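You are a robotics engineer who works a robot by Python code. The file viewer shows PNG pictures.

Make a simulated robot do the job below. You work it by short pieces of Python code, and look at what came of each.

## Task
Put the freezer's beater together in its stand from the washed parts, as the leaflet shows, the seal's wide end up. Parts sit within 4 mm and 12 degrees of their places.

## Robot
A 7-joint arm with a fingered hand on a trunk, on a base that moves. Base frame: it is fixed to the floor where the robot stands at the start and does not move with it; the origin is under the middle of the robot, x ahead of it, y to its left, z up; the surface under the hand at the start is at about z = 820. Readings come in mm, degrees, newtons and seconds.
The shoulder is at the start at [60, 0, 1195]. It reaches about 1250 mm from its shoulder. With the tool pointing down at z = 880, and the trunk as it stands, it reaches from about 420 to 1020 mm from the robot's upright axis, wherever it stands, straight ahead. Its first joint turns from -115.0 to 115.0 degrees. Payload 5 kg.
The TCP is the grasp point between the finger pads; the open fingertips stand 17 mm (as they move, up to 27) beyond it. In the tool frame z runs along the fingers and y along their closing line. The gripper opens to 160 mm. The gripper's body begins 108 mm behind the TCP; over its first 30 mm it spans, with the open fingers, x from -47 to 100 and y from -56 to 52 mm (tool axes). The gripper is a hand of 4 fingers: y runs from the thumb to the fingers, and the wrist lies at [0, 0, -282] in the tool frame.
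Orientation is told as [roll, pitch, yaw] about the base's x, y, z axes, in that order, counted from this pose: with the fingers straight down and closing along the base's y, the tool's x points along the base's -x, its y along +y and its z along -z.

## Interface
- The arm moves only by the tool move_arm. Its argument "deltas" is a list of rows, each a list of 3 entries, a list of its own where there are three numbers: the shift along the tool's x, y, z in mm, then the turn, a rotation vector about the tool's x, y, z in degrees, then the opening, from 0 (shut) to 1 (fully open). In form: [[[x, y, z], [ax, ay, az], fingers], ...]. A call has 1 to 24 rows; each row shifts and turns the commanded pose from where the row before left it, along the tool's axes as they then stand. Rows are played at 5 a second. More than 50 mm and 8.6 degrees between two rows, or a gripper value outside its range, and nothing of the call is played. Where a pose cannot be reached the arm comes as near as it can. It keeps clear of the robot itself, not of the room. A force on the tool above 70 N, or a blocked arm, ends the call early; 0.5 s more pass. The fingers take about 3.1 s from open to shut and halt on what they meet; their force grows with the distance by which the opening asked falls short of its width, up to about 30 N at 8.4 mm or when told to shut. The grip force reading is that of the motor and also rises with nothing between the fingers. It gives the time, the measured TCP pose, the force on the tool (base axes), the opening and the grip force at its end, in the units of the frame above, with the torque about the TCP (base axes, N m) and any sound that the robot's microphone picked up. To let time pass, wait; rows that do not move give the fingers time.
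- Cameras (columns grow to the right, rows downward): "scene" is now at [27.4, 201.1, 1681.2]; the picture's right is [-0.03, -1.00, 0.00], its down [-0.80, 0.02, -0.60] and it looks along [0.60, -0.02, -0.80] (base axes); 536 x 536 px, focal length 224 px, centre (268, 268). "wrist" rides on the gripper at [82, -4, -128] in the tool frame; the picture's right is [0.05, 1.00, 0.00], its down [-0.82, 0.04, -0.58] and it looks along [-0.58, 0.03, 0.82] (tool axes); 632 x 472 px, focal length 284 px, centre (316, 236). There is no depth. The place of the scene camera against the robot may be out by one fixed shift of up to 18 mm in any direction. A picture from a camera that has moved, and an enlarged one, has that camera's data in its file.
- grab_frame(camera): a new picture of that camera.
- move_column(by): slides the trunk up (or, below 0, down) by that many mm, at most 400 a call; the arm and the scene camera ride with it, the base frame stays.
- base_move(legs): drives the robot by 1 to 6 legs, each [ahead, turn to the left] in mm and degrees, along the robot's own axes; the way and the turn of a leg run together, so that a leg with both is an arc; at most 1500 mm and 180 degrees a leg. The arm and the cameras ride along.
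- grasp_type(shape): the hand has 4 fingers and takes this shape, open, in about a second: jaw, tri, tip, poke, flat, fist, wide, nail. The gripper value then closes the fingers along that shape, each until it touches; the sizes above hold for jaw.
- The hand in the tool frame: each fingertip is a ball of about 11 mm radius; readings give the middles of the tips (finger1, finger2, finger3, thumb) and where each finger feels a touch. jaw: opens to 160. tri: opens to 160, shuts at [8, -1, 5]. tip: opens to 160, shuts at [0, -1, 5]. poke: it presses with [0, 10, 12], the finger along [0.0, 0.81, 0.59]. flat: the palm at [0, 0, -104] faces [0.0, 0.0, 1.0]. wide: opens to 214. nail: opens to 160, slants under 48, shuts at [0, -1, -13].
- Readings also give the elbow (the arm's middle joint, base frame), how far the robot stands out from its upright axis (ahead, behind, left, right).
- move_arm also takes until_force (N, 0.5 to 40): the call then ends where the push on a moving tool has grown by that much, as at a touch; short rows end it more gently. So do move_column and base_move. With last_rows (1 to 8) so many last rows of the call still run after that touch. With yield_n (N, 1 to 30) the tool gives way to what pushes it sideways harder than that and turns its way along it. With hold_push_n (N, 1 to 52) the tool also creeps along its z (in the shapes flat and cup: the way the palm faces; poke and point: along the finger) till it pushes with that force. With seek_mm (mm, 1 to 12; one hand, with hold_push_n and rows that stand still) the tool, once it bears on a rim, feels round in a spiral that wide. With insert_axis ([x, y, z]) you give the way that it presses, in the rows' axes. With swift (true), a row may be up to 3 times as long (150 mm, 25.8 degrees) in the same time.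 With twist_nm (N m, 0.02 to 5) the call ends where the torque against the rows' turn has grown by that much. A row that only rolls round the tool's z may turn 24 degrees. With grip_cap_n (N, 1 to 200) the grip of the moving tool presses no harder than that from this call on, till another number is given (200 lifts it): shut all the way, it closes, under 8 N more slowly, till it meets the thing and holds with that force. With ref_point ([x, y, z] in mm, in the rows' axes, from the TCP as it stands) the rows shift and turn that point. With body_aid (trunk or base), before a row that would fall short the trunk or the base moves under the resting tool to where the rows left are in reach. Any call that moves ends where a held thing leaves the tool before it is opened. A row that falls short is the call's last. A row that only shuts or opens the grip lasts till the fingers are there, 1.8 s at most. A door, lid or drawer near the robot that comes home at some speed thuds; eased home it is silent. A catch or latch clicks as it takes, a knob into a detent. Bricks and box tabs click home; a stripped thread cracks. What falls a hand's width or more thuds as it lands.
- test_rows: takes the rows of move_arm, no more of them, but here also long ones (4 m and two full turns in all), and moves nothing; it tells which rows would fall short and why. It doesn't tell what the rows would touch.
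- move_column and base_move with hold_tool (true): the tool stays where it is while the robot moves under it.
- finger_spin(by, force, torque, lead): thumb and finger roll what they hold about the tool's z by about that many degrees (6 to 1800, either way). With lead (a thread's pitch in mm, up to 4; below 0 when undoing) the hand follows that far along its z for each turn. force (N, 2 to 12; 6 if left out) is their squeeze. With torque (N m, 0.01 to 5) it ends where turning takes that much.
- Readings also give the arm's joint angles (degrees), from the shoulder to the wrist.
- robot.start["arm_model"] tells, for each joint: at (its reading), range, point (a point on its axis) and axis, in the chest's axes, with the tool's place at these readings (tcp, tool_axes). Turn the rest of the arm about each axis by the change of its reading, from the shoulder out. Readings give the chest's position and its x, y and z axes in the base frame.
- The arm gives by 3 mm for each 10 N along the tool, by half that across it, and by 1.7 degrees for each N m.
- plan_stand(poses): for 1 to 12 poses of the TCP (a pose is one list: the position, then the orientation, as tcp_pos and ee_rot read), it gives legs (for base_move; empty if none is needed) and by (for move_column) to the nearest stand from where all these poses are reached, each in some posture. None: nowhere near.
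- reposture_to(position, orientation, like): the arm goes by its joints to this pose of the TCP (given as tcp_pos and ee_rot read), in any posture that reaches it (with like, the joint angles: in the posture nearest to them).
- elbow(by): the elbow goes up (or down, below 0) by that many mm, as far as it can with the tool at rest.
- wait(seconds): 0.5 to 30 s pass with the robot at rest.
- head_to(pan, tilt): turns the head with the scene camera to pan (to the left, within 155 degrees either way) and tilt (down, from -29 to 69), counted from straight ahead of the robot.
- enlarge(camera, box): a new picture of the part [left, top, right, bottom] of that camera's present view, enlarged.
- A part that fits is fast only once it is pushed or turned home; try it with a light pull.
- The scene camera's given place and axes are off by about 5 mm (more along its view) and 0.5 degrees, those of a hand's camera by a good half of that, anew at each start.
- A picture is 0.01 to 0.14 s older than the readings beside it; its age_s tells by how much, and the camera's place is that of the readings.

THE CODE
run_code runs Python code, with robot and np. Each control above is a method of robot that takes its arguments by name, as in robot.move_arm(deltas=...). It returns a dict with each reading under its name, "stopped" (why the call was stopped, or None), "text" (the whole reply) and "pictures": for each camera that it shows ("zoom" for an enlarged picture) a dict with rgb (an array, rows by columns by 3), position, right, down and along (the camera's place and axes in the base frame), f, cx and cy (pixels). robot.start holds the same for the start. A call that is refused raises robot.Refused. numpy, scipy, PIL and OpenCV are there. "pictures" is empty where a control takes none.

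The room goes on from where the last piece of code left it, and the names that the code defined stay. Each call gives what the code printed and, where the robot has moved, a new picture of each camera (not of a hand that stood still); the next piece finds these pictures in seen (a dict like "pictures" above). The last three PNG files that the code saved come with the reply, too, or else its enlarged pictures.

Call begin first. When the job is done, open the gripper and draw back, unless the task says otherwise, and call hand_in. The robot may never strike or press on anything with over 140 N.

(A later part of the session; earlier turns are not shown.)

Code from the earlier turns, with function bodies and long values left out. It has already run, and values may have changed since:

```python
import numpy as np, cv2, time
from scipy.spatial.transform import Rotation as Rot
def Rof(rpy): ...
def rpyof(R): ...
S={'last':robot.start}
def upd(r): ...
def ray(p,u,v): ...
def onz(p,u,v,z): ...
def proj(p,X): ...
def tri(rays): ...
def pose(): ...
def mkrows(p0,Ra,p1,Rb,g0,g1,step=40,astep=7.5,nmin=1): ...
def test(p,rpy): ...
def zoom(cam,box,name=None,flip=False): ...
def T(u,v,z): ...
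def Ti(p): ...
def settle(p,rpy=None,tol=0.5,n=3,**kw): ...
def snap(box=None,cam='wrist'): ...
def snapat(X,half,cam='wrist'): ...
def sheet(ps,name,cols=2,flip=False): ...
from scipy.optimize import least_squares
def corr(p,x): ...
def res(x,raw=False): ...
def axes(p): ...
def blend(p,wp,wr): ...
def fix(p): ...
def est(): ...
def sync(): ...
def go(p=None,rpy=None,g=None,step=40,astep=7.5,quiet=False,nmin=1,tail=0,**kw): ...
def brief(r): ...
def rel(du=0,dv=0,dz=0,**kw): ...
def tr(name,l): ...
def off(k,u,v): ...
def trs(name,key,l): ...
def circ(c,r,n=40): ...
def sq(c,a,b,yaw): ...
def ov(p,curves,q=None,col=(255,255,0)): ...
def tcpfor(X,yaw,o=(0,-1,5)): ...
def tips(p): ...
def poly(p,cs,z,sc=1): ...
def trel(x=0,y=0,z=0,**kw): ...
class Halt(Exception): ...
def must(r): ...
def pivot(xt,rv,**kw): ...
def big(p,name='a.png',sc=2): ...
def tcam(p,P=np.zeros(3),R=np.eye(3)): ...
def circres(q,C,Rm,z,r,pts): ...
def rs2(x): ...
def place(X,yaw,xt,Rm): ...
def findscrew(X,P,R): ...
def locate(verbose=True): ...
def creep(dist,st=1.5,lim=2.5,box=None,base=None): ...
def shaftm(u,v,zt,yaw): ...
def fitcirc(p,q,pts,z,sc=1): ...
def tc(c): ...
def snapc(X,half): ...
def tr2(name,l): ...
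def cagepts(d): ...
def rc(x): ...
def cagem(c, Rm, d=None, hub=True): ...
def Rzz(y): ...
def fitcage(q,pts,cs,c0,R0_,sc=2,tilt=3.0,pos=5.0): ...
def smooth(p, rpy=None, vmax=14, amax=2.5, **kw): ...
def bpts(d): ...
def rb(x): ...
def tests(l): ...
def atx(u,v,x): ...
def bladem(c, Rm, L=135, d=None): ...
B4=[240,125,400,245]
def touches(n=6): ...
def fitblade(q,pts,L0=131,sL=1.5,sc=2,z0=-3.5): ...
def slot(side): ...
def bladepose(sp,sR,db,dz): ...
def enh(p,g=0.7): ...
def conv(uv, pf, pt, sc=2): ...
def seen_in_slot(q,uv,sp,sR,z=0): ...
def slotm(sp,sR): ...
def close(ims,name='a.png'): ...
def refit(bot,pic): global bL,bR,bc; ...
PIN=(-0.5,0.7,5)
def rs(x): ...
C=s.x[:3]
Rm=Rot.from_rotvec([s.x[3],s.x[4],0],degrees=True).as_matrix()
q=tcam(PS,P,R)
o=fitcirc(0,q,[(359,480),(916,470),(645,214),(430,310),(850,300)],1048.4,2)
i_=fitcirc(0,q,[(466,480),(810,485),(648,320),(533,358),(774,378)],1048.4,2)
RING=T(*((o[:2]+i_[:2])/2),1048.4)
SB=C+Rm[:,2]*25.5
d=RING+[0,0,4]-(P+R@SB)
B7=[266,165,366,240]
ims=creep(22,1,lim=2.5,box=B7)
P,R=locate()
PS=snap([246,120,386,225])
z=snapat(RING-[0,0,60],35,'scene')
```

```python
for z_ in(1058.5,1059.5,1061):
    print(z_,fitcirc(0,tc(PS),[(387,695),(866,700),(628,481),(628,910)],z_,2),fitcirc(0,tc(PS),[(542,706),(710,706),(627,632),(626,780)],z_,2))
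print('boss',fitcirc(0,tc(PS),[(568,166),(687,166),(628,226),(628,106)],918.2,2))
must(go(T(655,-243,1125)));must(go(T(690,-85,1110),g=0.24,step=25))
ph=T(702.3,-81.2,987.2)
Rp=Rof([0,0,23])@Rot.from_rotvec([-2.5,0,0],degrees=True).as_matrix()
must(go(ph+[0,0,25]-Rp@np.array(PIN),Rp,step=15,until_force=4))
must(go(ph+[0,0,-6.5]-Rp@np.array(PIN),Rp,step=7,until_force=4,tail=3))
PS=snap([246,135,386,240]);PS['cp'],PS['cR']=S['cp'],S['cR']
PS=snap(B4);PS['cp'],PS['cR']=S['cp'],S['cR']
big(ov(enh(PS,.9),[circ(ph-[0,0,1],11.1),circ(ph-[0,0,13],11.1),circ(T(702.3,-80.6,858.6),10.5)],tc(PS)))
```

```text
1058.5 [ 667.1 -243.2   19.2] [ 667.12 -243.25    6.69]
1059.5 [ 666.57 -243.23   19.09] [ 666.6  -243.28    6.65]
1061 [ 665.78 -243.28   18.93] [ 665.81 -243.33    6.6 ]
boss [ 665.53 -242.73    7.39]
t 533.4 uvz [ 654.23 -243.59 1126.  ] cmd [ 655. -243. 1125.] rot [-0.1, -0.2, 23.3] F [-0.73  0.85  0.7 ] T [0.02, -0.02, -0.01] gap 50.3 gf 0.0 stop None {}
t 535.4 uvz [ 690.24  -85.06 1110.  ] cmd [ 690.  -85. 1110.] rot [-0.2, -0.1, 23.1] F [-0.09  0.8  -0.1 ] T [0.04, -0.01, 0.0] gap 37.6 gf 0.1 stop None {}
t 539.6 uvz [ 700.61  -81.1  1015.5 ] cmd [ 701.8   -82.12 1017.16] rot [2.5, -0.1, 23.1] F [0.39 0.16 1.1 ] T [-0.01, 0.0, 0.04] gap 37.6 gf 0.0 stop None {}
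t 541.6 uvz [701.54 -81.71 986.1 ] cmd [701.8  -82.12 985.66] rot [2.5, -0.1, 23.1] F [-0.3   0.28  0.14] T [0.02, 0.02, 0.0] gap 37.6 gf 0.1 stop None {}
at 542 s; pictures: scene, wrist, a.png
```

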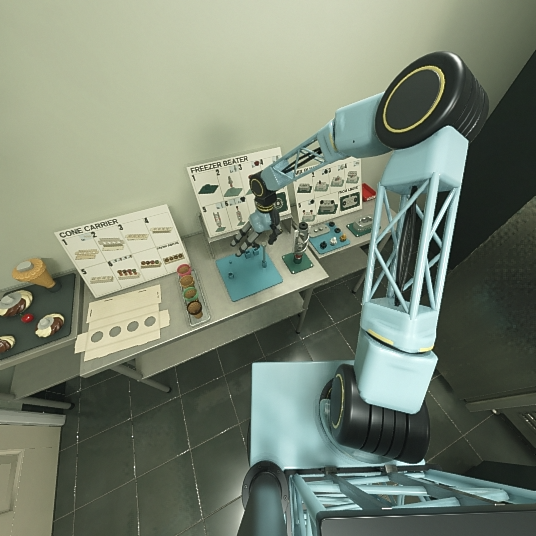

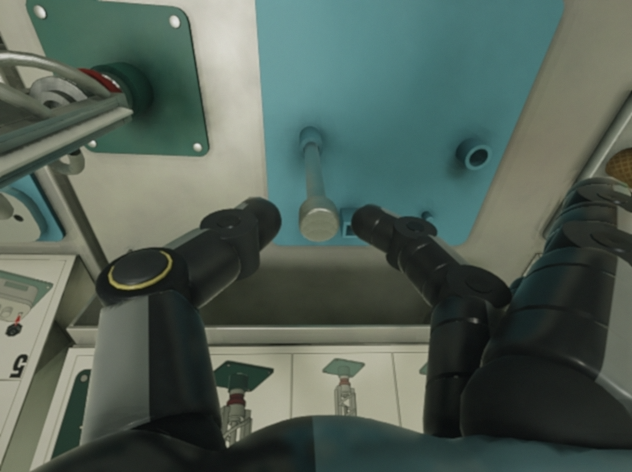

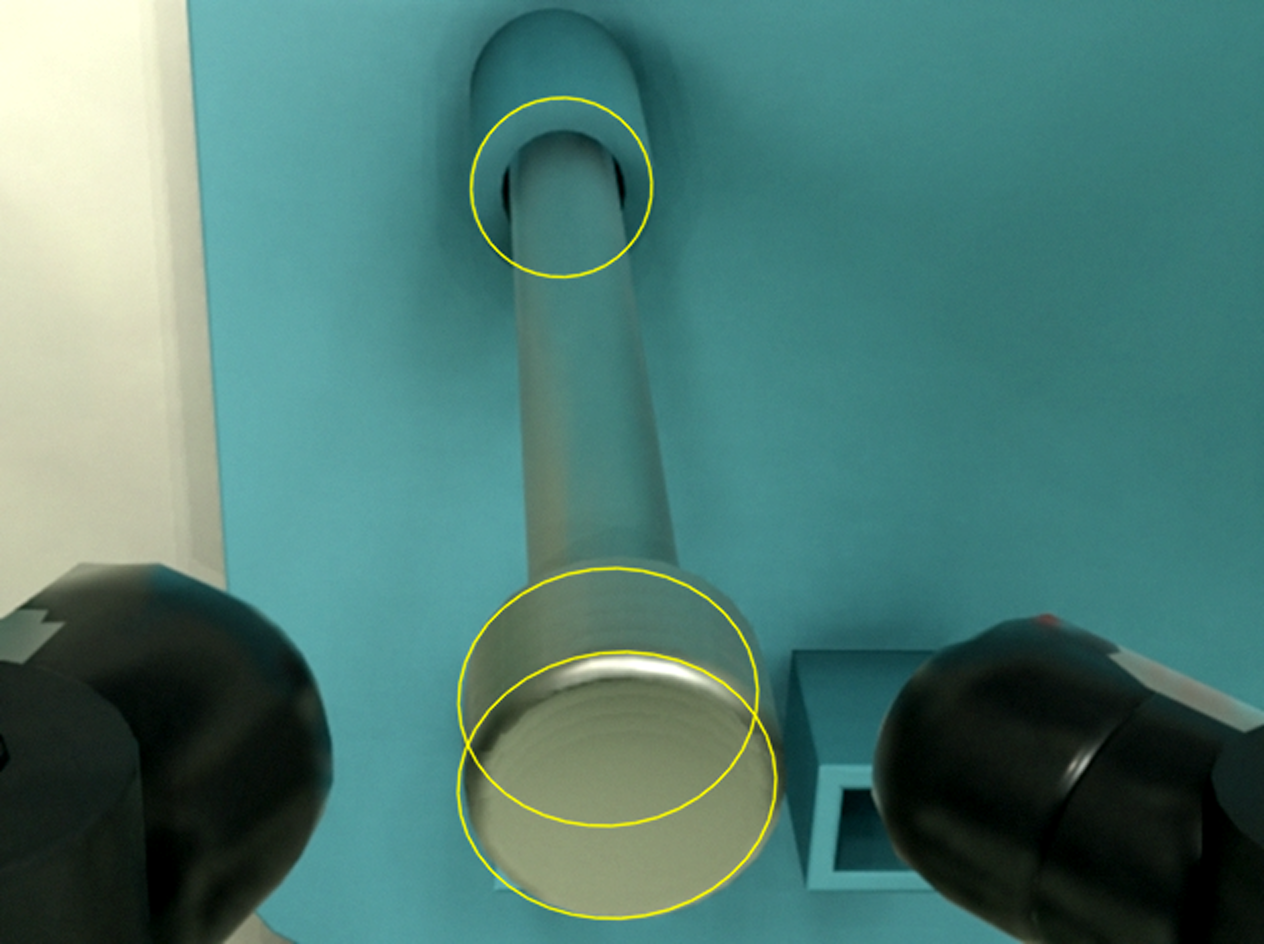

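```python
must(trel(0,0.7,0.5,tail=2))
go(g=0.17,tail=2)
r=go(g=0,tail=5,grip_cap_n=16)
ims=[snap(B4)]
for i in range(12):
    r=must(rel(dz=3,step=1.5,tail=3,quiet=True));print(Ti(r['mean force']),r['finger_gap'],r.get('touch'))
    if r['mean force'][2]<-4: raise Halt('drag')
must(rel(dz=25,step=5,tail=3))
PS=snap(B4);big(enh(PS,.9))
z=snapat(S['cp']-[0,0,80],35,'scene');big(z,'b.png',1.5)
```

```text
t 542.3 uvz [701.63 -81.75 986.  ] cmd [701.8 -81.4 985.2] rot [2.5, -0.1, 23.1] F [ 0.02 -0.12  0.11] T [0.0, 0.0, 0.01] gap 37.6 gf 0.1 stop None {}
t 543.7 uvz [701.63 -81.75 986.  ] cmd [701.8 -81.4 985.2] rot [2.5, -0.1, 23.1] F [ 0.08  0.08 -0.2 ] T [-0.03, 0.03, 0.02] gap 27.1 gf 0.0 stop None {}
t 546.1 uvz [700.39 -82.63 984.7 ] cmd [701.8 -81.4 985.2] rot [2.5, -0.1, 23.1] F [-0.04 -0.16  0.  ] T [-0.01, -0.01, -0.01] gap 16.8 gf 16.1 stop None {'touch': [None, [0.9, 11.5, 5.2], None, [1.5, -9.7, 4.0]]}
[ 0.08  0.19 -1.41] 16.8 [None, [1.1, 10.6, 6.1], None, [1.9, -8.9, 4.3]]
[-0.    0.08 -1.59] 16.8 [None, [0.5, 11.3, 5.1], None, [2.3, -9.3, 4.3]]
[-0.44  0.3  -1.23] 16.8 [None, [0.9, 10.9, 6.1], None, [1.6, -10.5, 5.2]]
[-0.48 -0.1  -1.51] 16.8 [None, [1.1, 10.8, 5.9], None, [1.6, -10.5, 3.2]]
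[ 0.2  -0.24 -1.55] 16.8 [None, [1.1, 10.5, 5.7], None, [2.1, -10.1, 4.2]]
[ 0.02 -0.46 -1.87] 16.8 [None, [0.8, 11.7, 5.5], None, [2.1, -9.8, 3.4]]
[ 0.17  0.29 -2.  ] 16.8 [None, [1.5, 11.3, 5.7], None, [2.4, -10.0, 3.7]]
[-0.14  0.24 -1.53] 16.8 [None, [1.2, 11.4, 6.7], None, [1.9, -10.1, 4.2]]
[ 0.   -0.3  -1.44] 16.8 [None, [1.4, 10.5, 5.4], None, [2.8, -10.2, 4.1]]
[-0.15 -0.04 -1.75] 16.8 [None, [0.5, 10.6, 5.6], None, [2.2, -9.8, 3.7]]
[ 0.17  0.17 -1.79] 16.8 [None, [0.7, 11.9, 5.6], None, [2.4, -9.6, 3.4]]
[ 0.03  0.02 -1.45] 16.8 [None, [0.6, 10.4, 5.8], None, [2.5, -10.5, 4.5]]
t 561.1 uvz [ 700.04  -81.4  1046.2 ] cmd [ 701.8  -81.4 1046.2] rot [2.5, -0.1, 23.1] F [-0.05  0.31 -1.8 ] T [-0.02, -0.04, -0.01] gap 16.8 gf 15.9 stop None {'touch': [None, [0.6, 11.5, 5.8], None, [1.9, -9.6, 4.7]]}
at 561 s; pictures: scene, wrist, a.png, b.png
```

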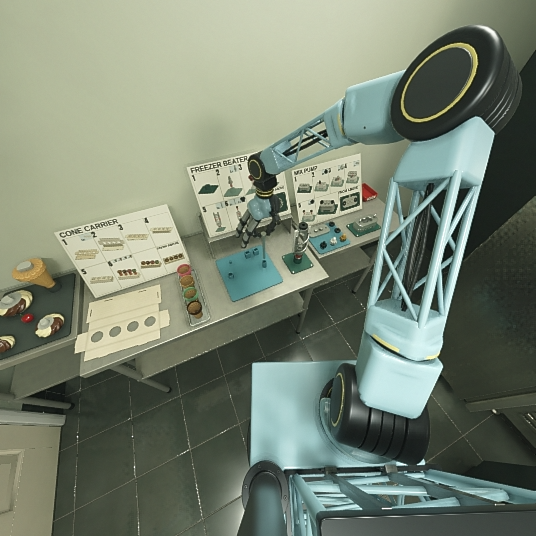

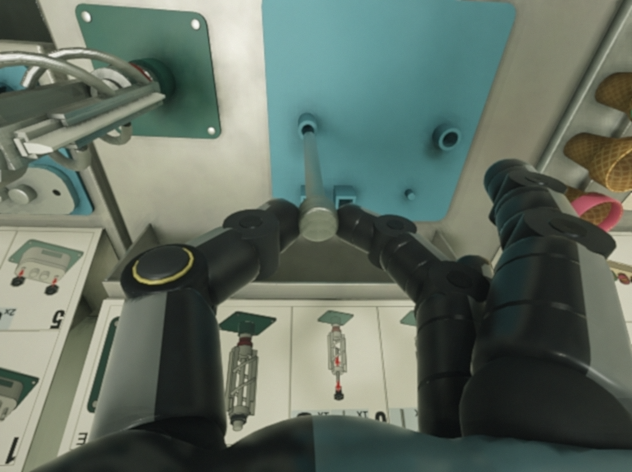

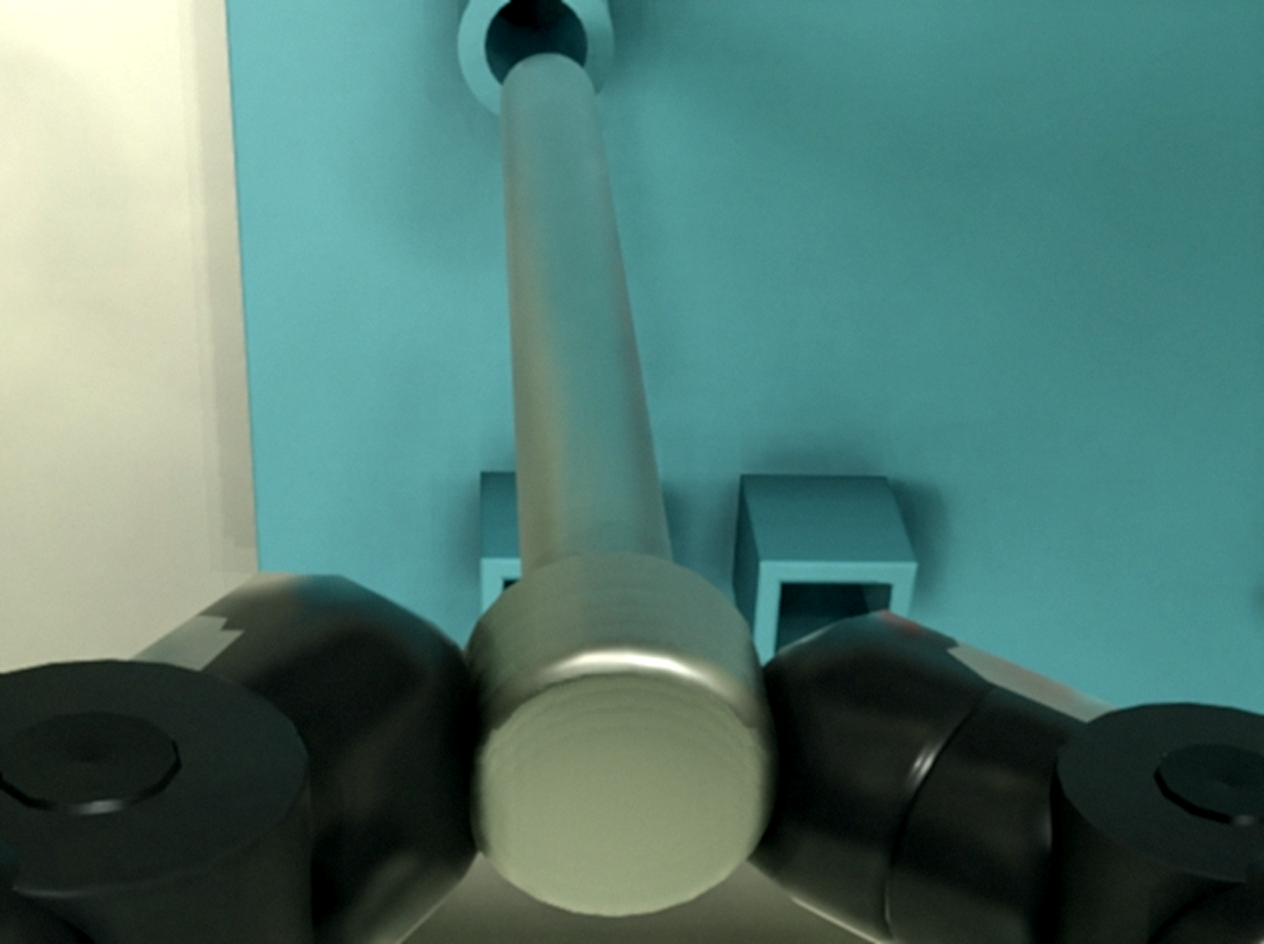

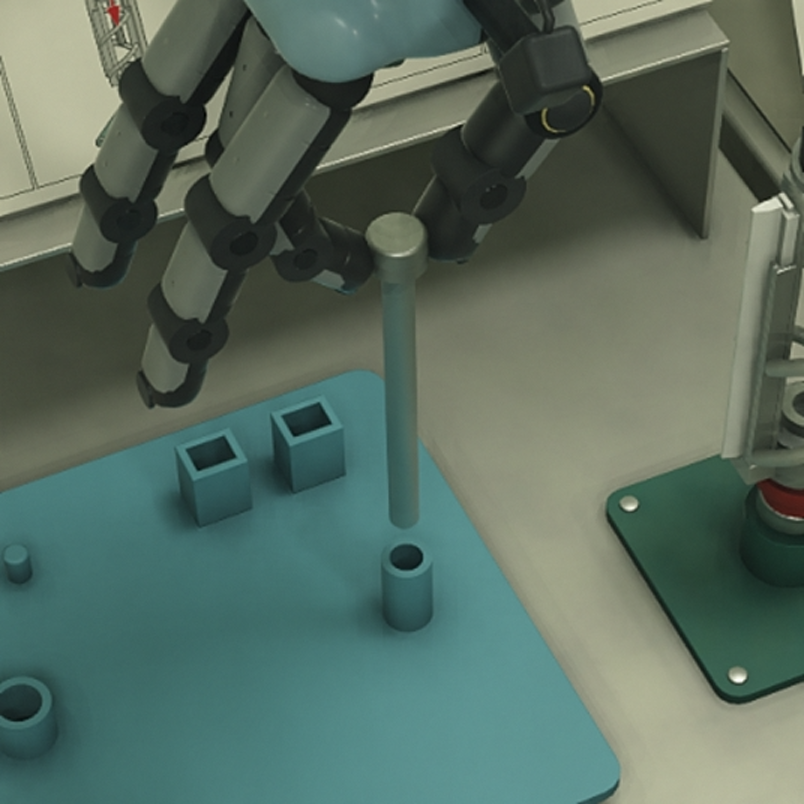

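```python
upd(robot.wait(seconds=5));b=snap(B4)
def shift(a,b,box):
    l,t,r_,bt=box;g=lambda p:cv2.GaussianBlur(cv2.cvtColor(p['rgb'],cv2.COLOR_RGB2GRAY),(3,3),0)
    m=cv2.matchTemplate(g(b)[t-12:bt+12,l-12:r_+12],g(a)[t:bt,l:r_],cv2.TM_CCOEFF_NORMED);_,v,_,xy=cv2.minMaxLoc(m);return np.array(xy)-12,v
print(shift(ims[0],PS,(235,315,385,458)),shift(PS,b,(235,315,385,458)))
q=tcam(PS)
def fitpin(q,head,bot):
    def rs(x):
        C=x[:3];Rm=Rot.from_rotvec([x[3],x[4],0],degrees=True).as_matrix()
        return np.r_[circres(q,C,Rm,1.2,11.1,np.array(head[0])/2),circres(q,C,Rm,14,11.1,np.array(head[1])/2),circres(q,C,Rm,157.5,6,np.array(bot)/2),(C[2]+1.8)/1]
    s=least_squares(rs,[0,0,-2,2,0]);print(s.x,s.fun)
    return s.x[:3],Rot.from_rotvec([s.x[3],s.x[4],0],degrees=True).as_matrix()
HEAD=([(470,790),(776,775),(615,917)],[(612,553),(520,580),(715,590)])
C,Rm=fitpin(q,HEAD,[(549,53),(502,95),(595,92),(515,67),(582,67)])
SB=C+Rm[:,2]*160;print(SB)
sheet([ims[0],b],'a.png')
```

```text
(array([0, 0]), 0.9730572700500488) (array([0, 0]), 0.9988604784011841)
[ 0.27  1.25 -2.08  2.64  0.34] [-4.05 -2.5   2.64  1.35  2.14 -0.59  0.06 -0.3  -0.08  0.06  0.02 -0.28]
[  1.23  -6.11 157.75]
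at 566 s; pictures: scene, wrist, a.png
```

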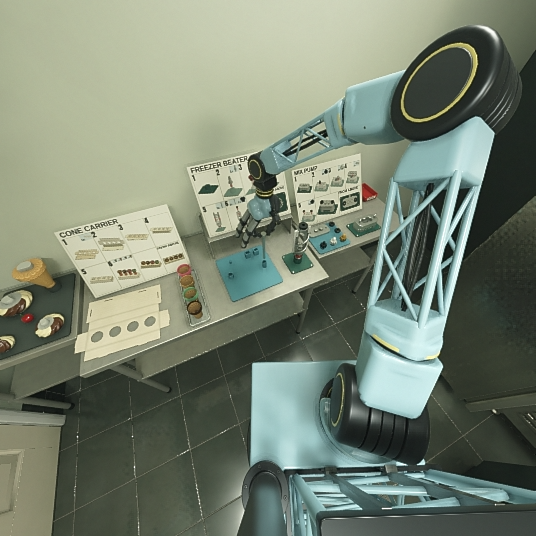

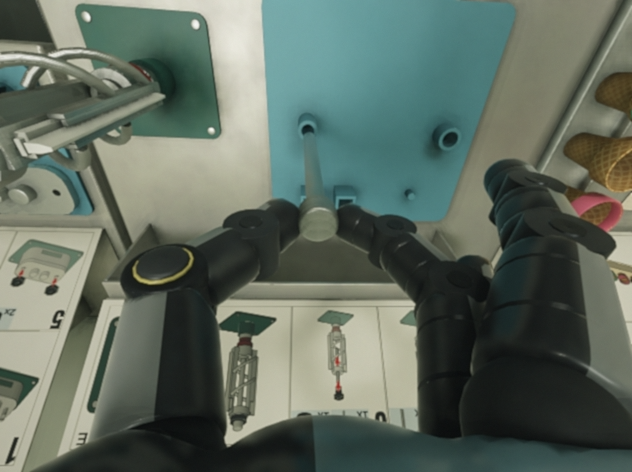

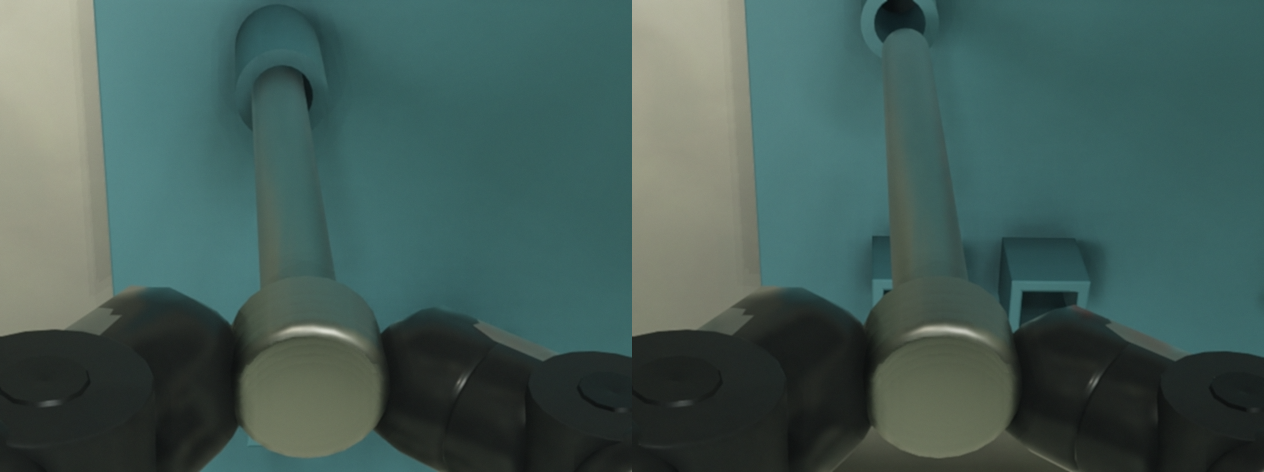

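```python
BORE=T(666.1,-243.25,1060.4)
smooth(T(700,-85,1245),vmax=18)
p,R=place(BORE+[0,0,10],23,SB,Rm);print(Ti(p),rpyof(R))
smooth(p+[0,0,17],R,vmax=14);smooth(p,R,vmax=4);upd(robot.wait(seconds=1.5))
P,R=locate();print('bottom',Ti(P+R@SB))
B8=[270,108,350,168]
PS2=snap(B8);big(enh(PS2,.7))
z=snapat(BORE,20,'scene');big(z,'b.png',1.5)
```

```text
t 569.9 uvz [ 699.2   -84.41 1244.4 ] cmd [ 700.  -85. 1245.] rot [2.5, -0.2, 23.1] F [ 0.98  0.02 -2.3 ] T [0.0, 0.0, 0.0] gap 16.8 gf 16.4 stop None {'touch': [None, [0.9, 11.0, 6.5], None, [1.3, -10.5, 3.7]]}
[ 666.38 -244.4  1228.27] [ 2.64 -0.34 22.99]
t 573.7 uvz [ 664.3  -242.65 1244.4 ] cmd [ 666.38 -244.4  1245.27] rot [2.5, -0.1, 23.1] F [-0.66  0.5  -1.6 ] T [0.01, -0.01, 0.02] gap 16.8 gf 15.8 stop None {'touch': [None, [1.1, 11.5, 6.0], None, [1.8, -10.4, 4.1]]}
t 575.5 uvz [ 666.   -244.79 1228.5 ] cmd [ 666.38 -244.4  1228.27] rot [2.5, -0.1, 23.1] F [-0.3 -0.2 -2.1] T [-0.01, -0.01, 0.03] gap 16.8 gf 16.0 stop None {'touch': [None, [1.0, 11.0, 5.8], None, [2.1, -10.1, 5.0]]}
locate n 2 d uvz [-0.92 -0.55 -0.21] rot [-0.06  0.1   0.07] res [ 0.07  0.28 -0.17 -0.46]
bottom [ 664.9  -243.98 1070.19]
at 577 s; pictures: scene, wrist, a.png, b.png
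```

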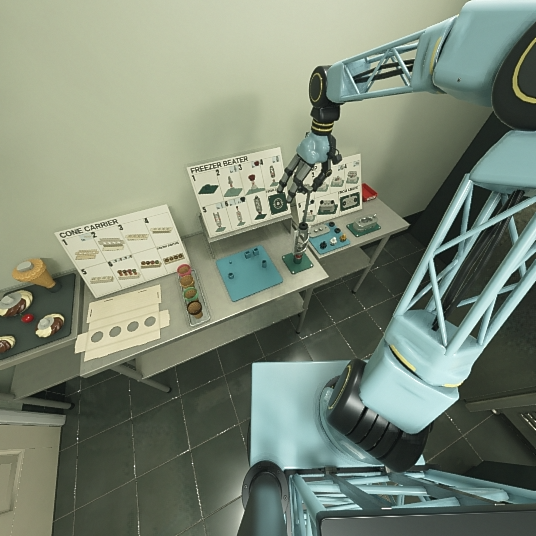

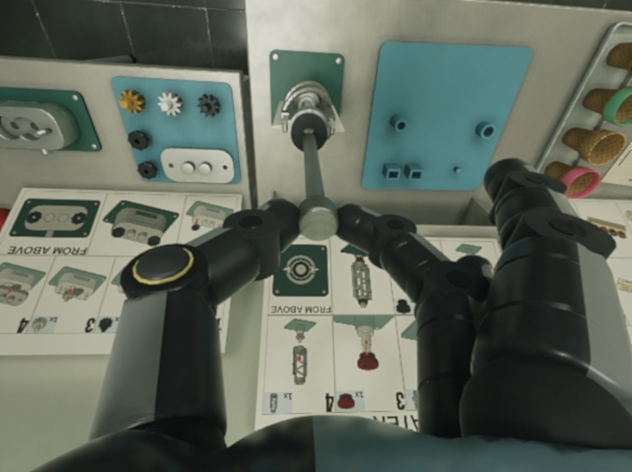

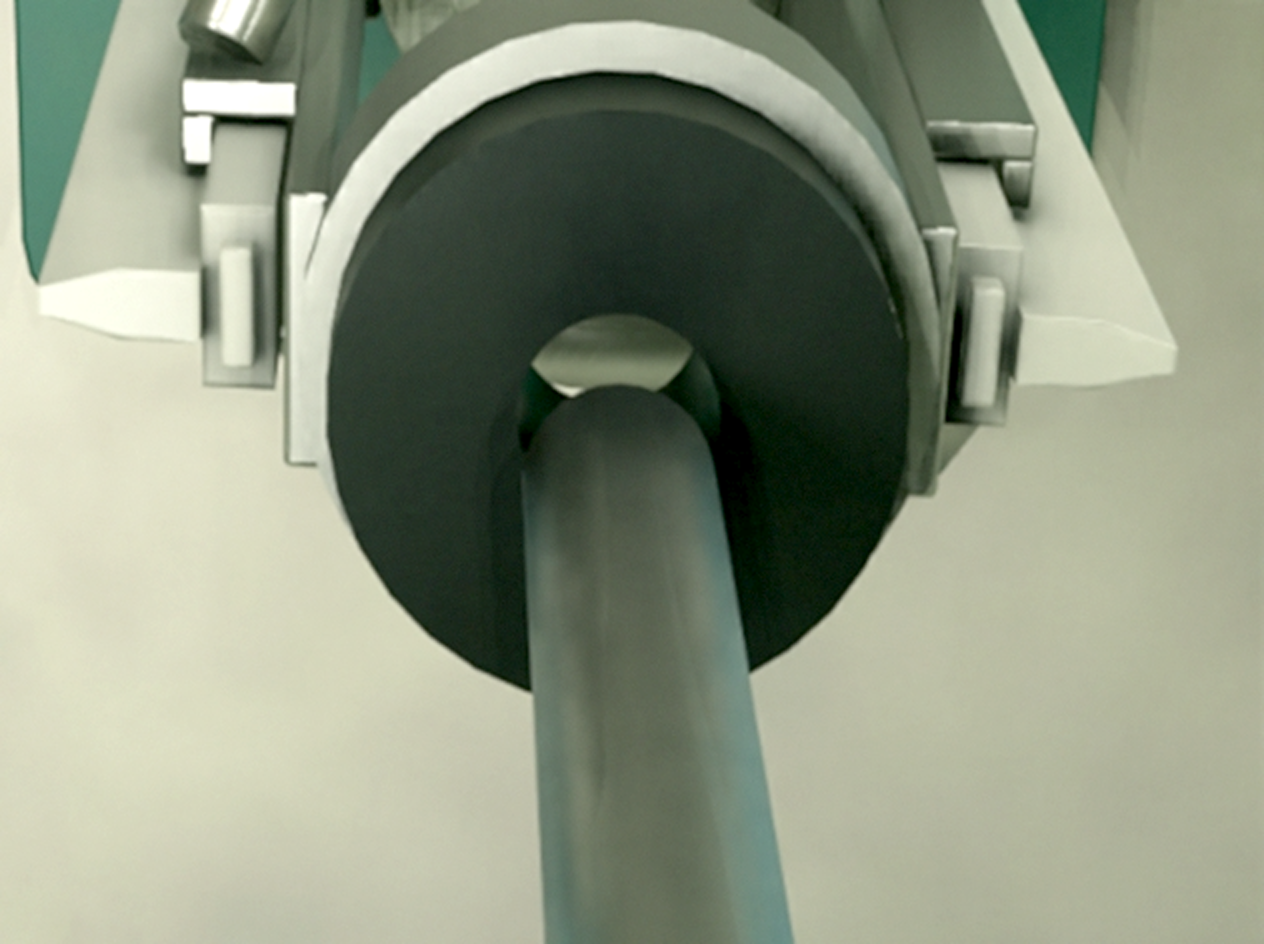

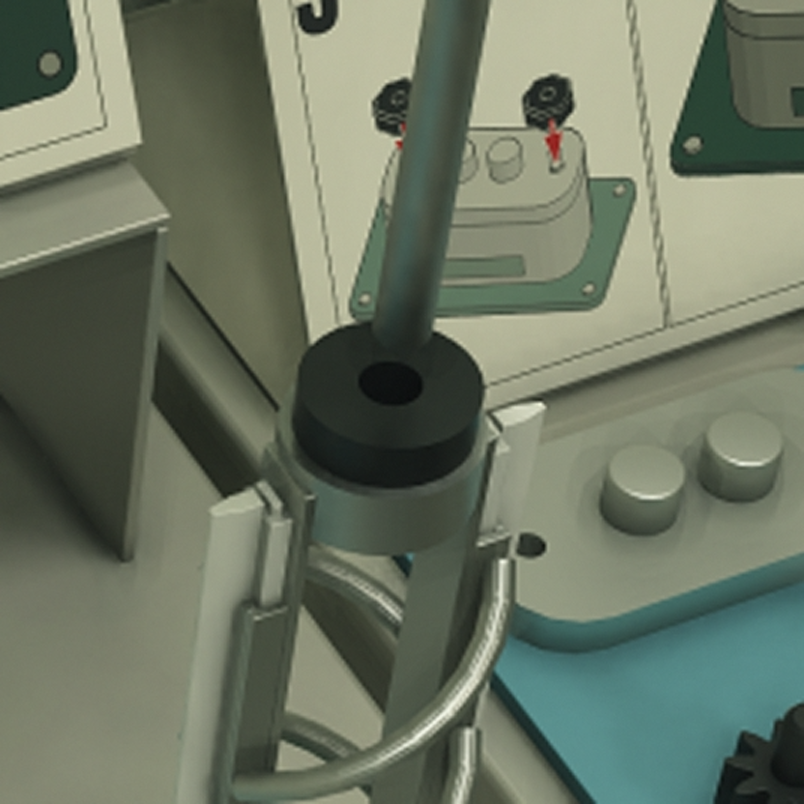

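```python
q=tcam(PS2,P,R)
o=fitcirc(0,q,[(328,410),(909,410),(620,110),(430,635),(835,608)],1060.4,2);i_=fitcirc(0,q,[(518,415),(721,418),(620,313),(533,362),(694,347)],1060.4,2);print(o,i_)
BORE=T(*((o[:2]+i_[:2])/2),1060.4)
zs=dict(z);zs['position']=np.array(z['position'])+(BORE-onz(z,391/1.5,383/1.5,1060.4))
def f(x):
    return np.r_[circres(q,x,np.eye(3),0,6.0,np.array([(622,385),(524,478),(716,475),(555,408),(690,412)])/2),circres(zs,x,np.eye(3),0,6.0,np.array([(402,348),(373,322),(433,327)])/1.5)]
s=least_squares(f,BORE+[0,0,12]);print(Ti(s.x-BORE),s.fun)
d=BORE-s.x;d[2]+=7
smooth(S['cp']+d,vmax=3);upd(robot.wait(seconds=1))
PS2=snap(B8);big(enh(PS2,.7))
z=snapat(BORE,20,'scene');big(z,'b.png',1.5)
```

```text
[ 665.22 -243.75   19.02] [ 665.14 -243.76    6.63]
[-0.33 -0.42 14.71] [-0.74  0.19  0.06  0.47  0.59  0.08  0.31  0.18]
t 578.1 uvz [ 667.36 -243.63 1220.3 ] cmd [ 666.72 -243.98 1220.56] rot [2.5, -0.1, 23.1] F [ 0.15 -0.17 -1.9 ] T [-0.03, 0.01, -0.03] gap 16.8 gf 15.7 stop None {'touch': [None, [1.0, 10.6, 5.4], None, [2.2, -9.4, 4.6]]}
at 579 s; pictures: scene, wrist, a.png, b.png
```

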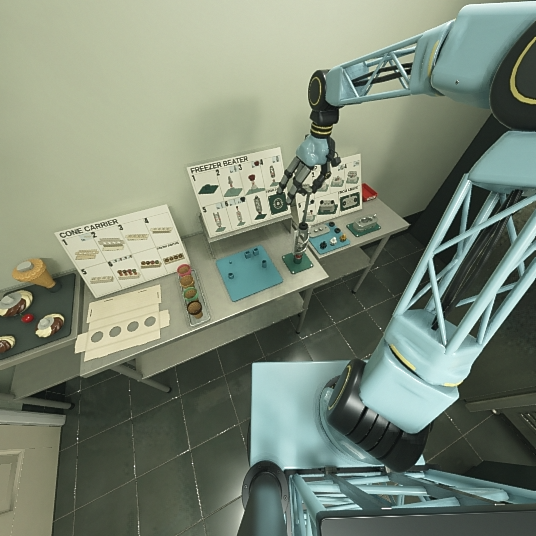

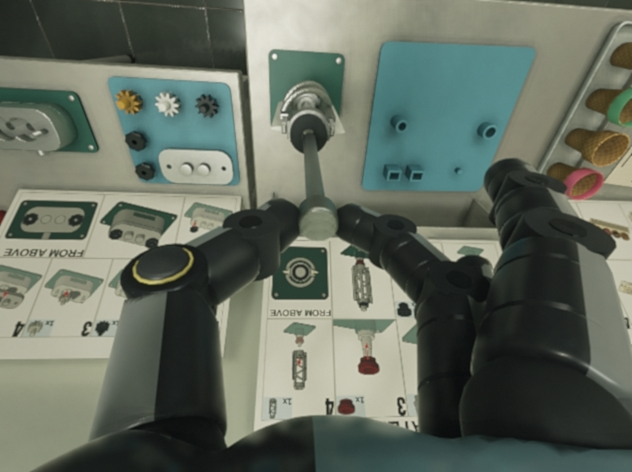

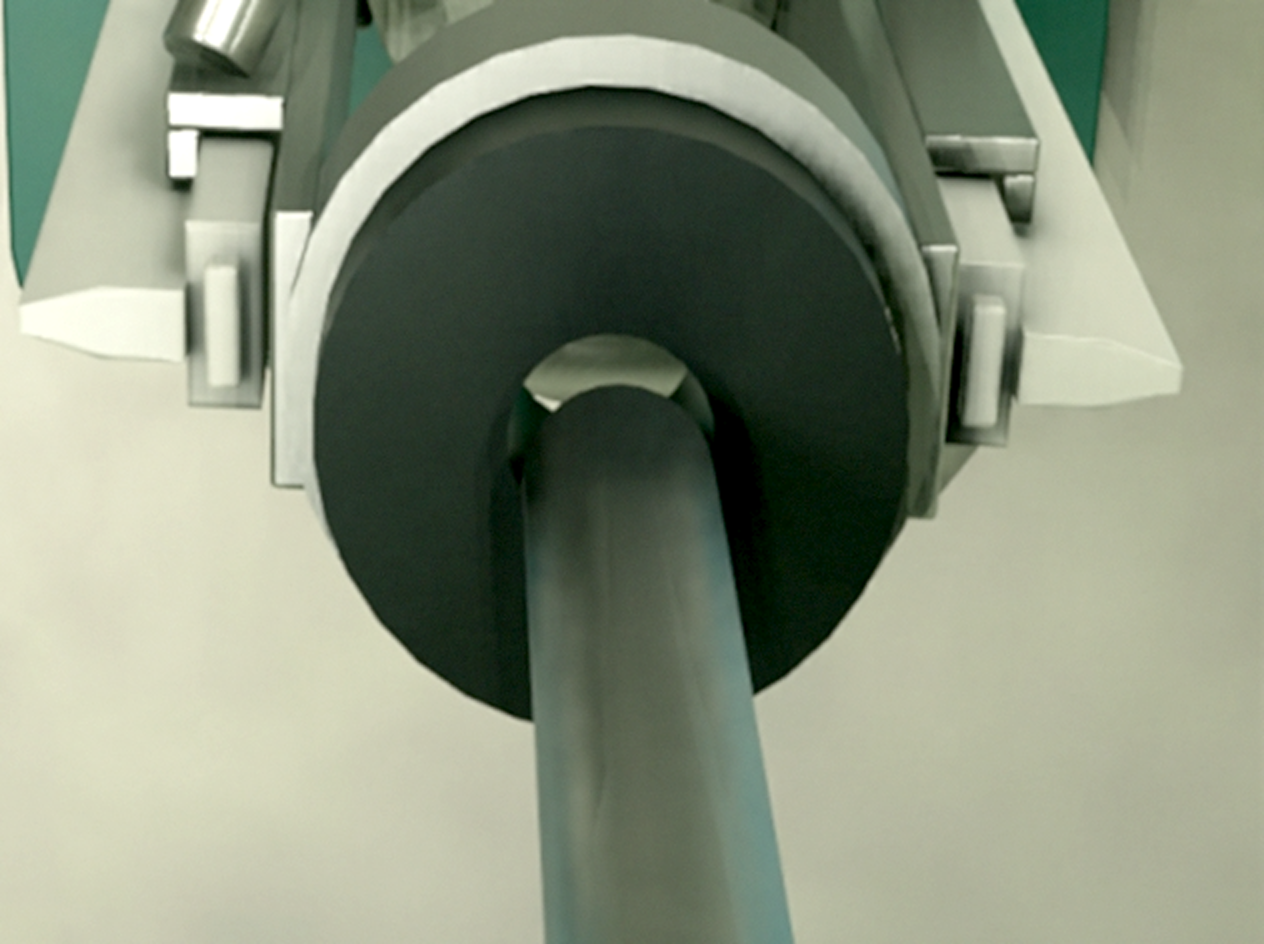

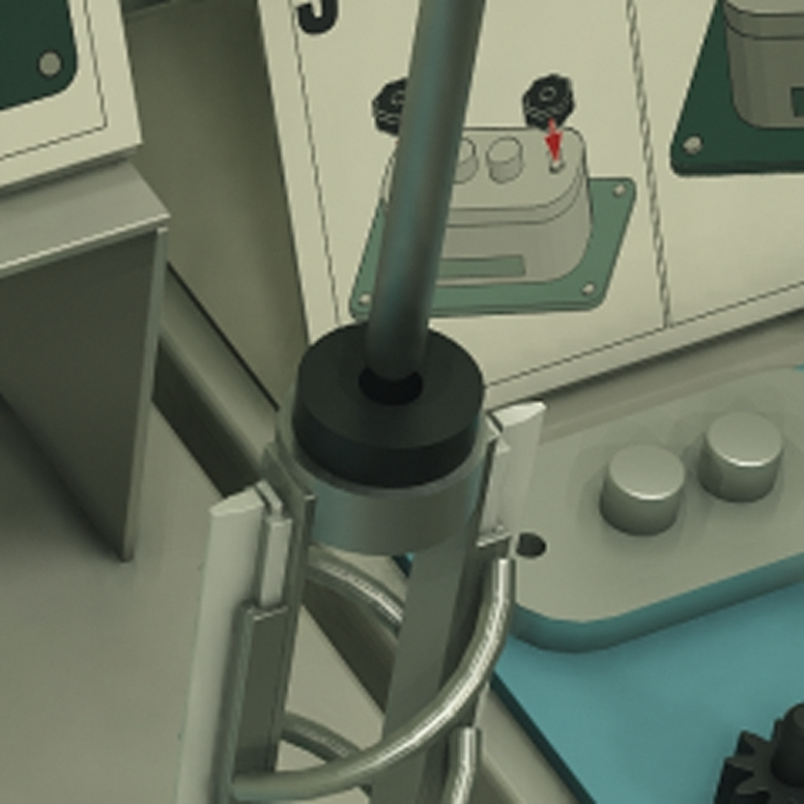

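```python
must(rel(-0.6,-0.3,-1.5,tail=2))
ims=creep(16,1,lim=1.3,box=B8)
sheet([enh(i,.7)[100:340,190:430] for i in ims[-12:]],'a.png',4)
```

```text
t 579.8 uvz [ 666.75 -243.26 1218.2 ] cmd [ 666.12 -244.28 1219.06] rot [2.5, -0.1, 23.1] F [-0.25  0.31 -1.39] T [0.01, 0.01, 0.0] gap 16.8 gf 16.2 stop None {'touch': [None, [0.9, 10.5, 5.8], None, [1.8, -9.3, 4.0]]}
z 1218.1 F [-0.1  -0.13 -1.84] T [-0.01  0.01  0.03] gap 16.8 []
z 1217.1 F [-0.07 -0.56 -1.96] T [ 0.03 -0.    0.01] gap 16.8 []
z 1216.1 F [-0.05 -0.49 -1.43] T [-0.02  0.01 -0.02] gap 16.8 []
z 1215.1 F [ 0.62  0.08 -1.84] T [-0.03  0.    0.04] gap 16.8 []
z 1214.1 F [ 0.1  -0.04 -1.37] T [-0.   -0.01  0.  ] gap 16.8 []
z 1213.1 F [ 0.28  0.33 -1.68] T [0.   0.01 0.  ] gap 16.8 []
z 1212.1 F [ 0.16 -0.13 -1.71] T [ 0.04 -0.03  0.03] gap 16.8 []
z 1211.1 F [ 0.04 -0.24 -1.46] T [ 0.01  0.01 -0.01] gap 16.8 []
z 1210.1 F [-0.06  0.32 -1.58] T [-0.01  0.01 -0.02] gap 16.8 []
z 1209.1 F [ 0.11  0.23 -1.4 ] T [0.02 0.04 0.  ] gap 16.8 []
z 1208.1 F [ 0.34 -0.09 -1.57] T [0.02 0.03 0.  ] gap 16.8 []
z 1207.1 F [ 0.05 -0.04 -1.39] T [-0.02 -0.01 -0.01] gap 16.8 []
z 1206.1 F [-0.02 -0.58 -1.87] T [-0.   -0.01 -0.03] gap 16.8 []
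z 1205.1 F [-0.25 -0.02 -1.17] T [ 0.01 -0.01 -0.03] gap 16.8 []
z 1204.1 F [-0.23  0.2  -1.86] T [-0.03 -0.03  0.  ] gap 16.8 []
z 1203.1 F [ 0.4  -0.09 -1.83] T [-0.03 -0.04 -0.01] gap 16.8 []
at 595 s; pictures: scene, wrist, a.png
```

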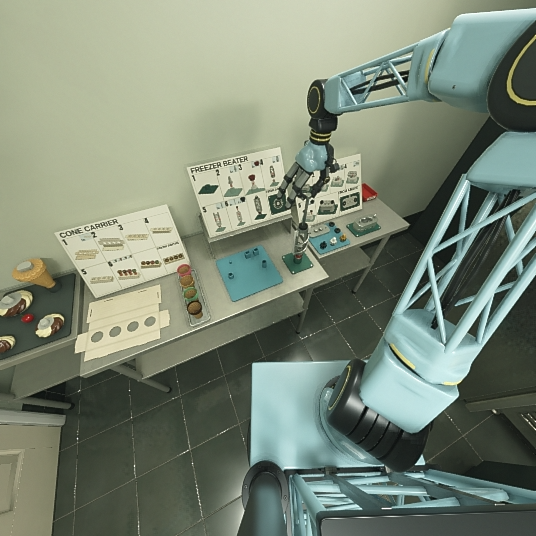

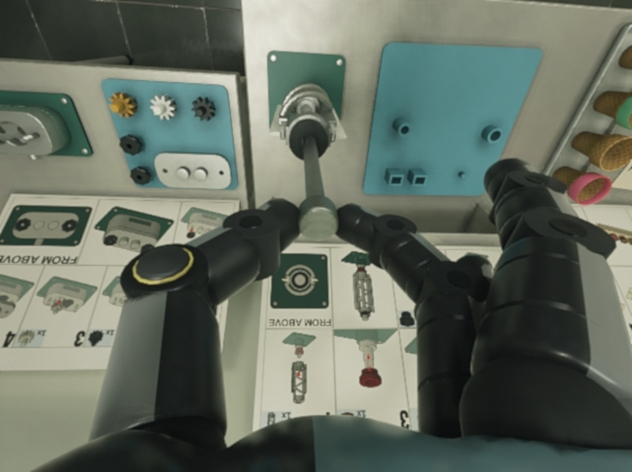

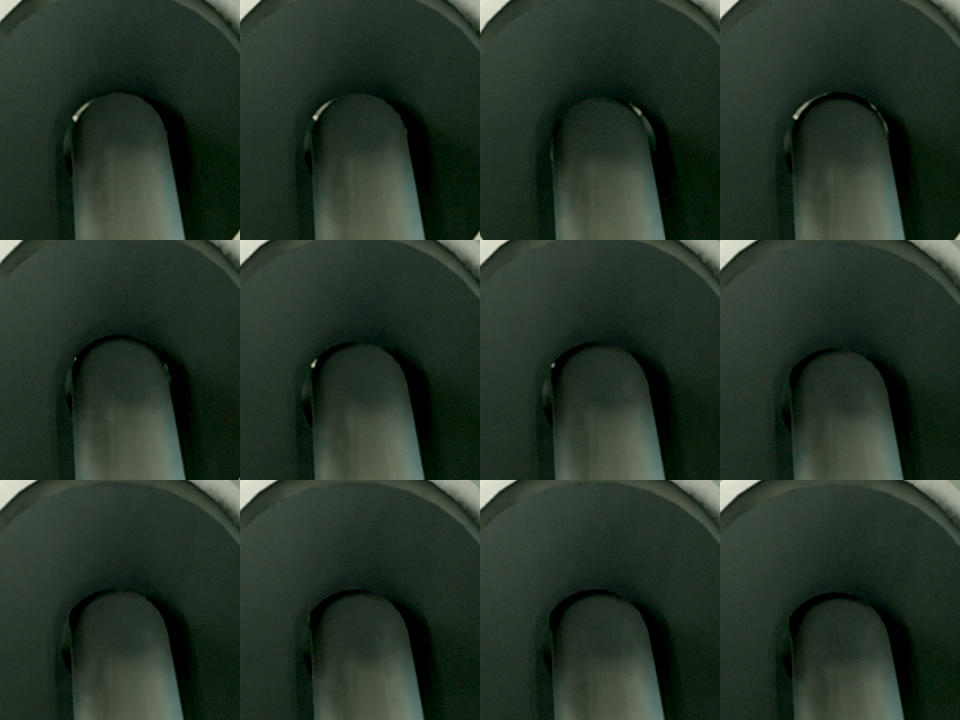

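```python
creep(S['cp'][2]-1090,5,lim=2)
PS2=snap([266,110,366,185]);big(enh(PS2,.9))
z=snapat(T(665,-243,925),20,'scene');big(z,'b.png',1.5)
```

```text
z 1198.1 F [ 0.09 -0.1  -1.98] T [ 0.01  0.02 -0.03] gap 16.8 []
z 1193.1 F [-0.16 -0.44 -1.8 ] T [ 0.02  0.   -0.05] gap 16.8 []
z 1188.1 F [ 0.15 -0.02 -1.71] T [-0.03 -0.03  0.  ] gap 16.8 []
z 1183.1 F [ 0.05 -0.04 -1.35] T [0.02 0.   0.01] gap 16.8 []
z 1178.1 F [ 0.15  0.22 -1.63] T [ 0.01 -0.   -0.01] gap 16.8 []
z 1173.1 F [-0.14 -0.13 -1.93] T [-0.01  0.   -0.01] gap 16.8 []
z 1168.1 F [-0.49 -0.41 -2.01] T [-0.01 -0.01 -0.02] gap 16.8 []
z 1163.1 F [ 0.18 -0.07 -1.85] T [ 0.03 -0.03  0.01] gap 16.8 []
z 1158.1 F [ 0.15 -0.08 -1.73] T [ 0.01 -0.03  0.04] gap 16.8 []
z 1153.1 F [ 0.03 -0.12 -1.55] T [0.01 0.02 0.  ] gap 16.8 []
z 1148.1 F [ 0.03 -0.48 -1.49] T [ 0.04  0.02 -0.01] gap 16.8 []
z 1143.1 F [-0.06  0.1  -2.04] T [0.02 0.04 0.  ] gap 16.8 []
z 1138.1 F [-0.07 -0.08 -1.79] T [-0.01  0.   -0.02] gap 16.8 []
z 1133.1 F [ 0.14  0.27 -1.97] T [ 0.01 -0.02  0.02] gap 16.8 []
z 1128.1 F [-0.25  0.13 -1.46] T [-0.01 -0.04  0.02] gap 16.8 []
z 1123.1 F [ 0.14  0.26 -2.02] T [-0.   -0.01  0.  ] gap 16.8 []
z 1118.1 F [ 0.05  0.05 -1.93] T [ 0.02 -0.02  0.02] gap 16.8 []
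z 1113.1 F [ 0.17 -0.43 -1.87] T [0.03 0.01 0.02] gap 16.8 []
z 1108.1 F [ 0.01 -0.07 -2.05] T [-0.01 -0.01 -0.01] gap 16.8 []
z 1103.1 F [-0.23 -0.18 -1.75] T [0.   0.01 0.  ] gap 16.8 []
z 1098.1 F [-0.08  0.35 -1.51] T [-0.01 -0.01  0.04] gap 16.8 []
z 1093.1 F [-0.04 -0.42 -1.79] T [ 0.01 -0.03  0.03] gap 16.8 []
z 1090.0 F [ 0.29 -0.37 -2.02] T [-0.01  0.02 -0.03] gap 16.8 []
at 616 s; pictures: scene, wrist, a.png, b.png
```

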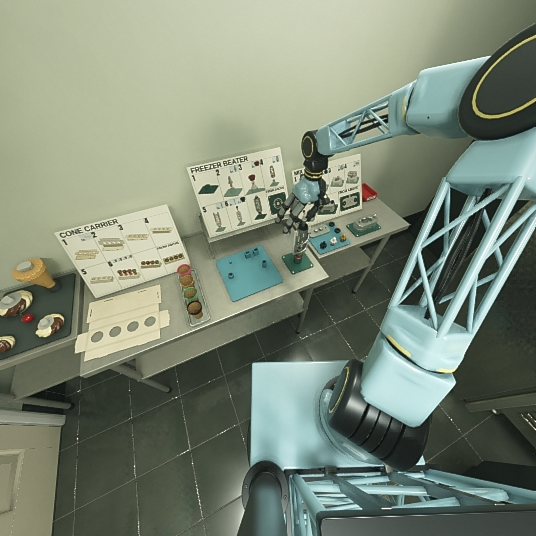

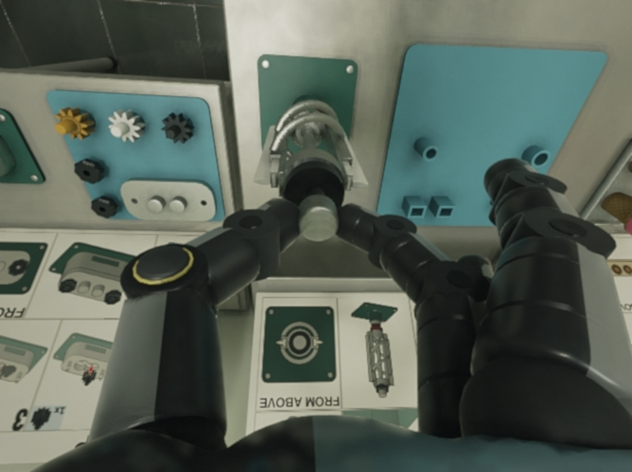

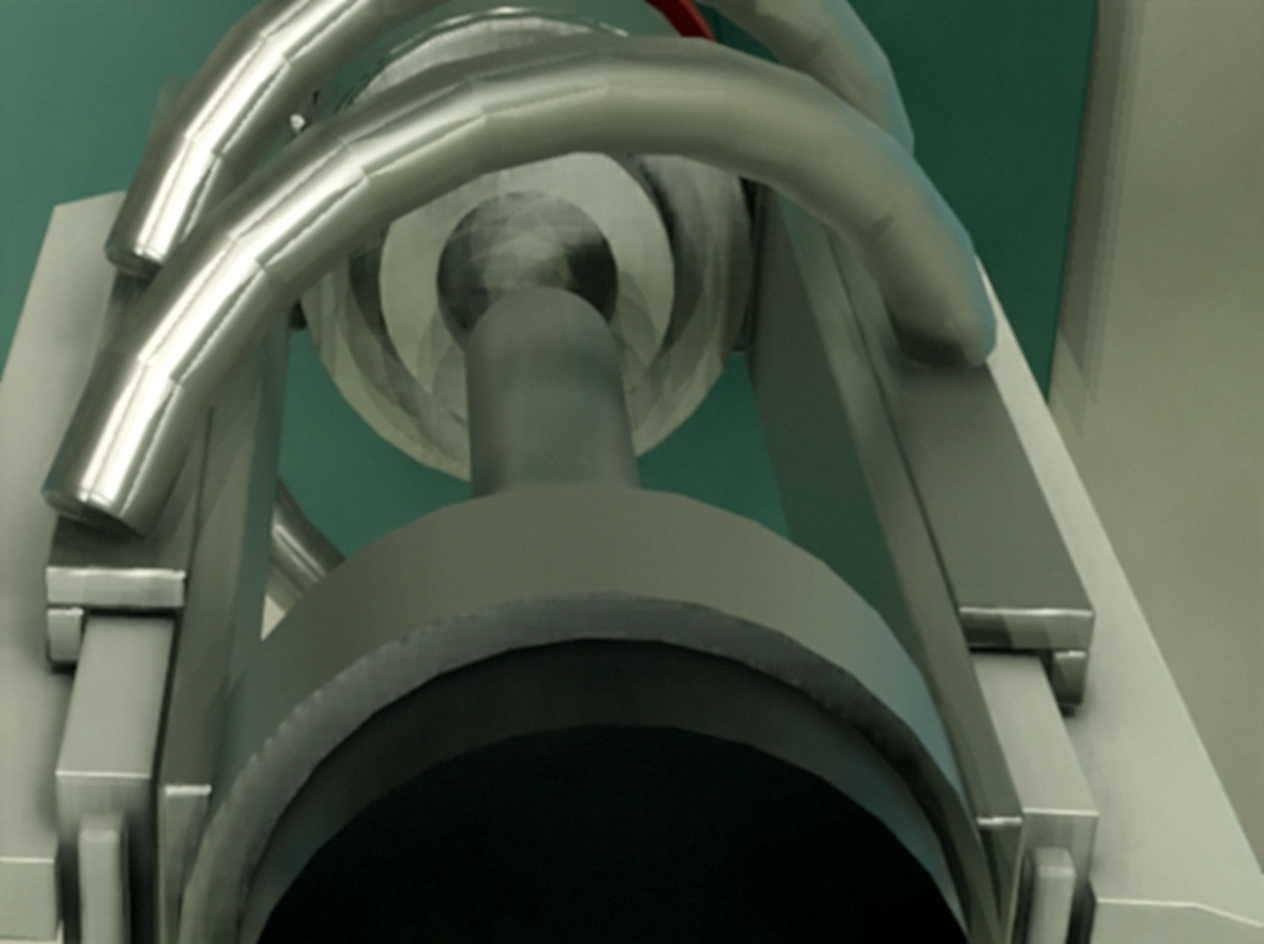

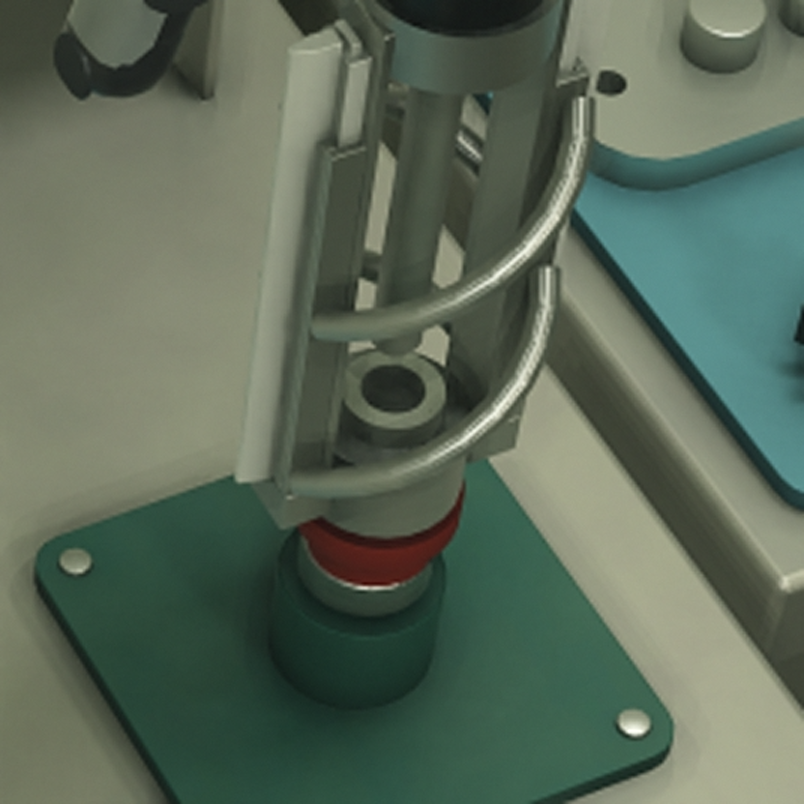

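```python
creep(14,1.5,lim=1.5)
PS2=snap([266,110,366,185]);big(enh(PS2,.9))
z=snapat(T(665,-243,925),20,'scene');big(z,'b.png',1.5)
```

```text
z 1088.5 F [-0.19 -0.26 -1.65] T [ 0.01 -0.04  0.02] gap 16.8 []
z 1087.0 F [ 0.21  0.23 -2.  ] T [0.02 0.02 0.02] gap 16.8 []
z 1085.5 F [-0.29  0.47 -1.52] T [0.01 0.03 0.04] gap 16.8 []
z 1084.0 F [ 0.06 -0.08 -1.68] T [-0.02 -0.    0.03] gap 16.8 []
z 1082.5 F [ 0.04 -0.14 -1.74] T [-0.01  0.01 -0.01] gap 16.8 []
z 1081.0 F [ 0.06 -0.11 -1.61] T [-0.02 -0.04  0.  ] gap 16.8 []
z 1079.5 F [ 0.08 -0.36 -2.06] T [ 0.02 -0.02 -0.02] gap 16.8 []
z 1078.0 F [ 0.1   0.2  -1.59] T [-0.02 -0.02  0.02] gap 16.8 []
z 1076.5 F [ 0.   -0.25 -0.36] T [ 0.04 -0.01 -0.01] gap 16.8 []
z 1076.0 F [ 0.26 -0.21 -0.34] T [ 0.02 -0.02 -0.04] gap 16.8 []
at 626 s; pictures: scene, wrist, a.png, b.png
```

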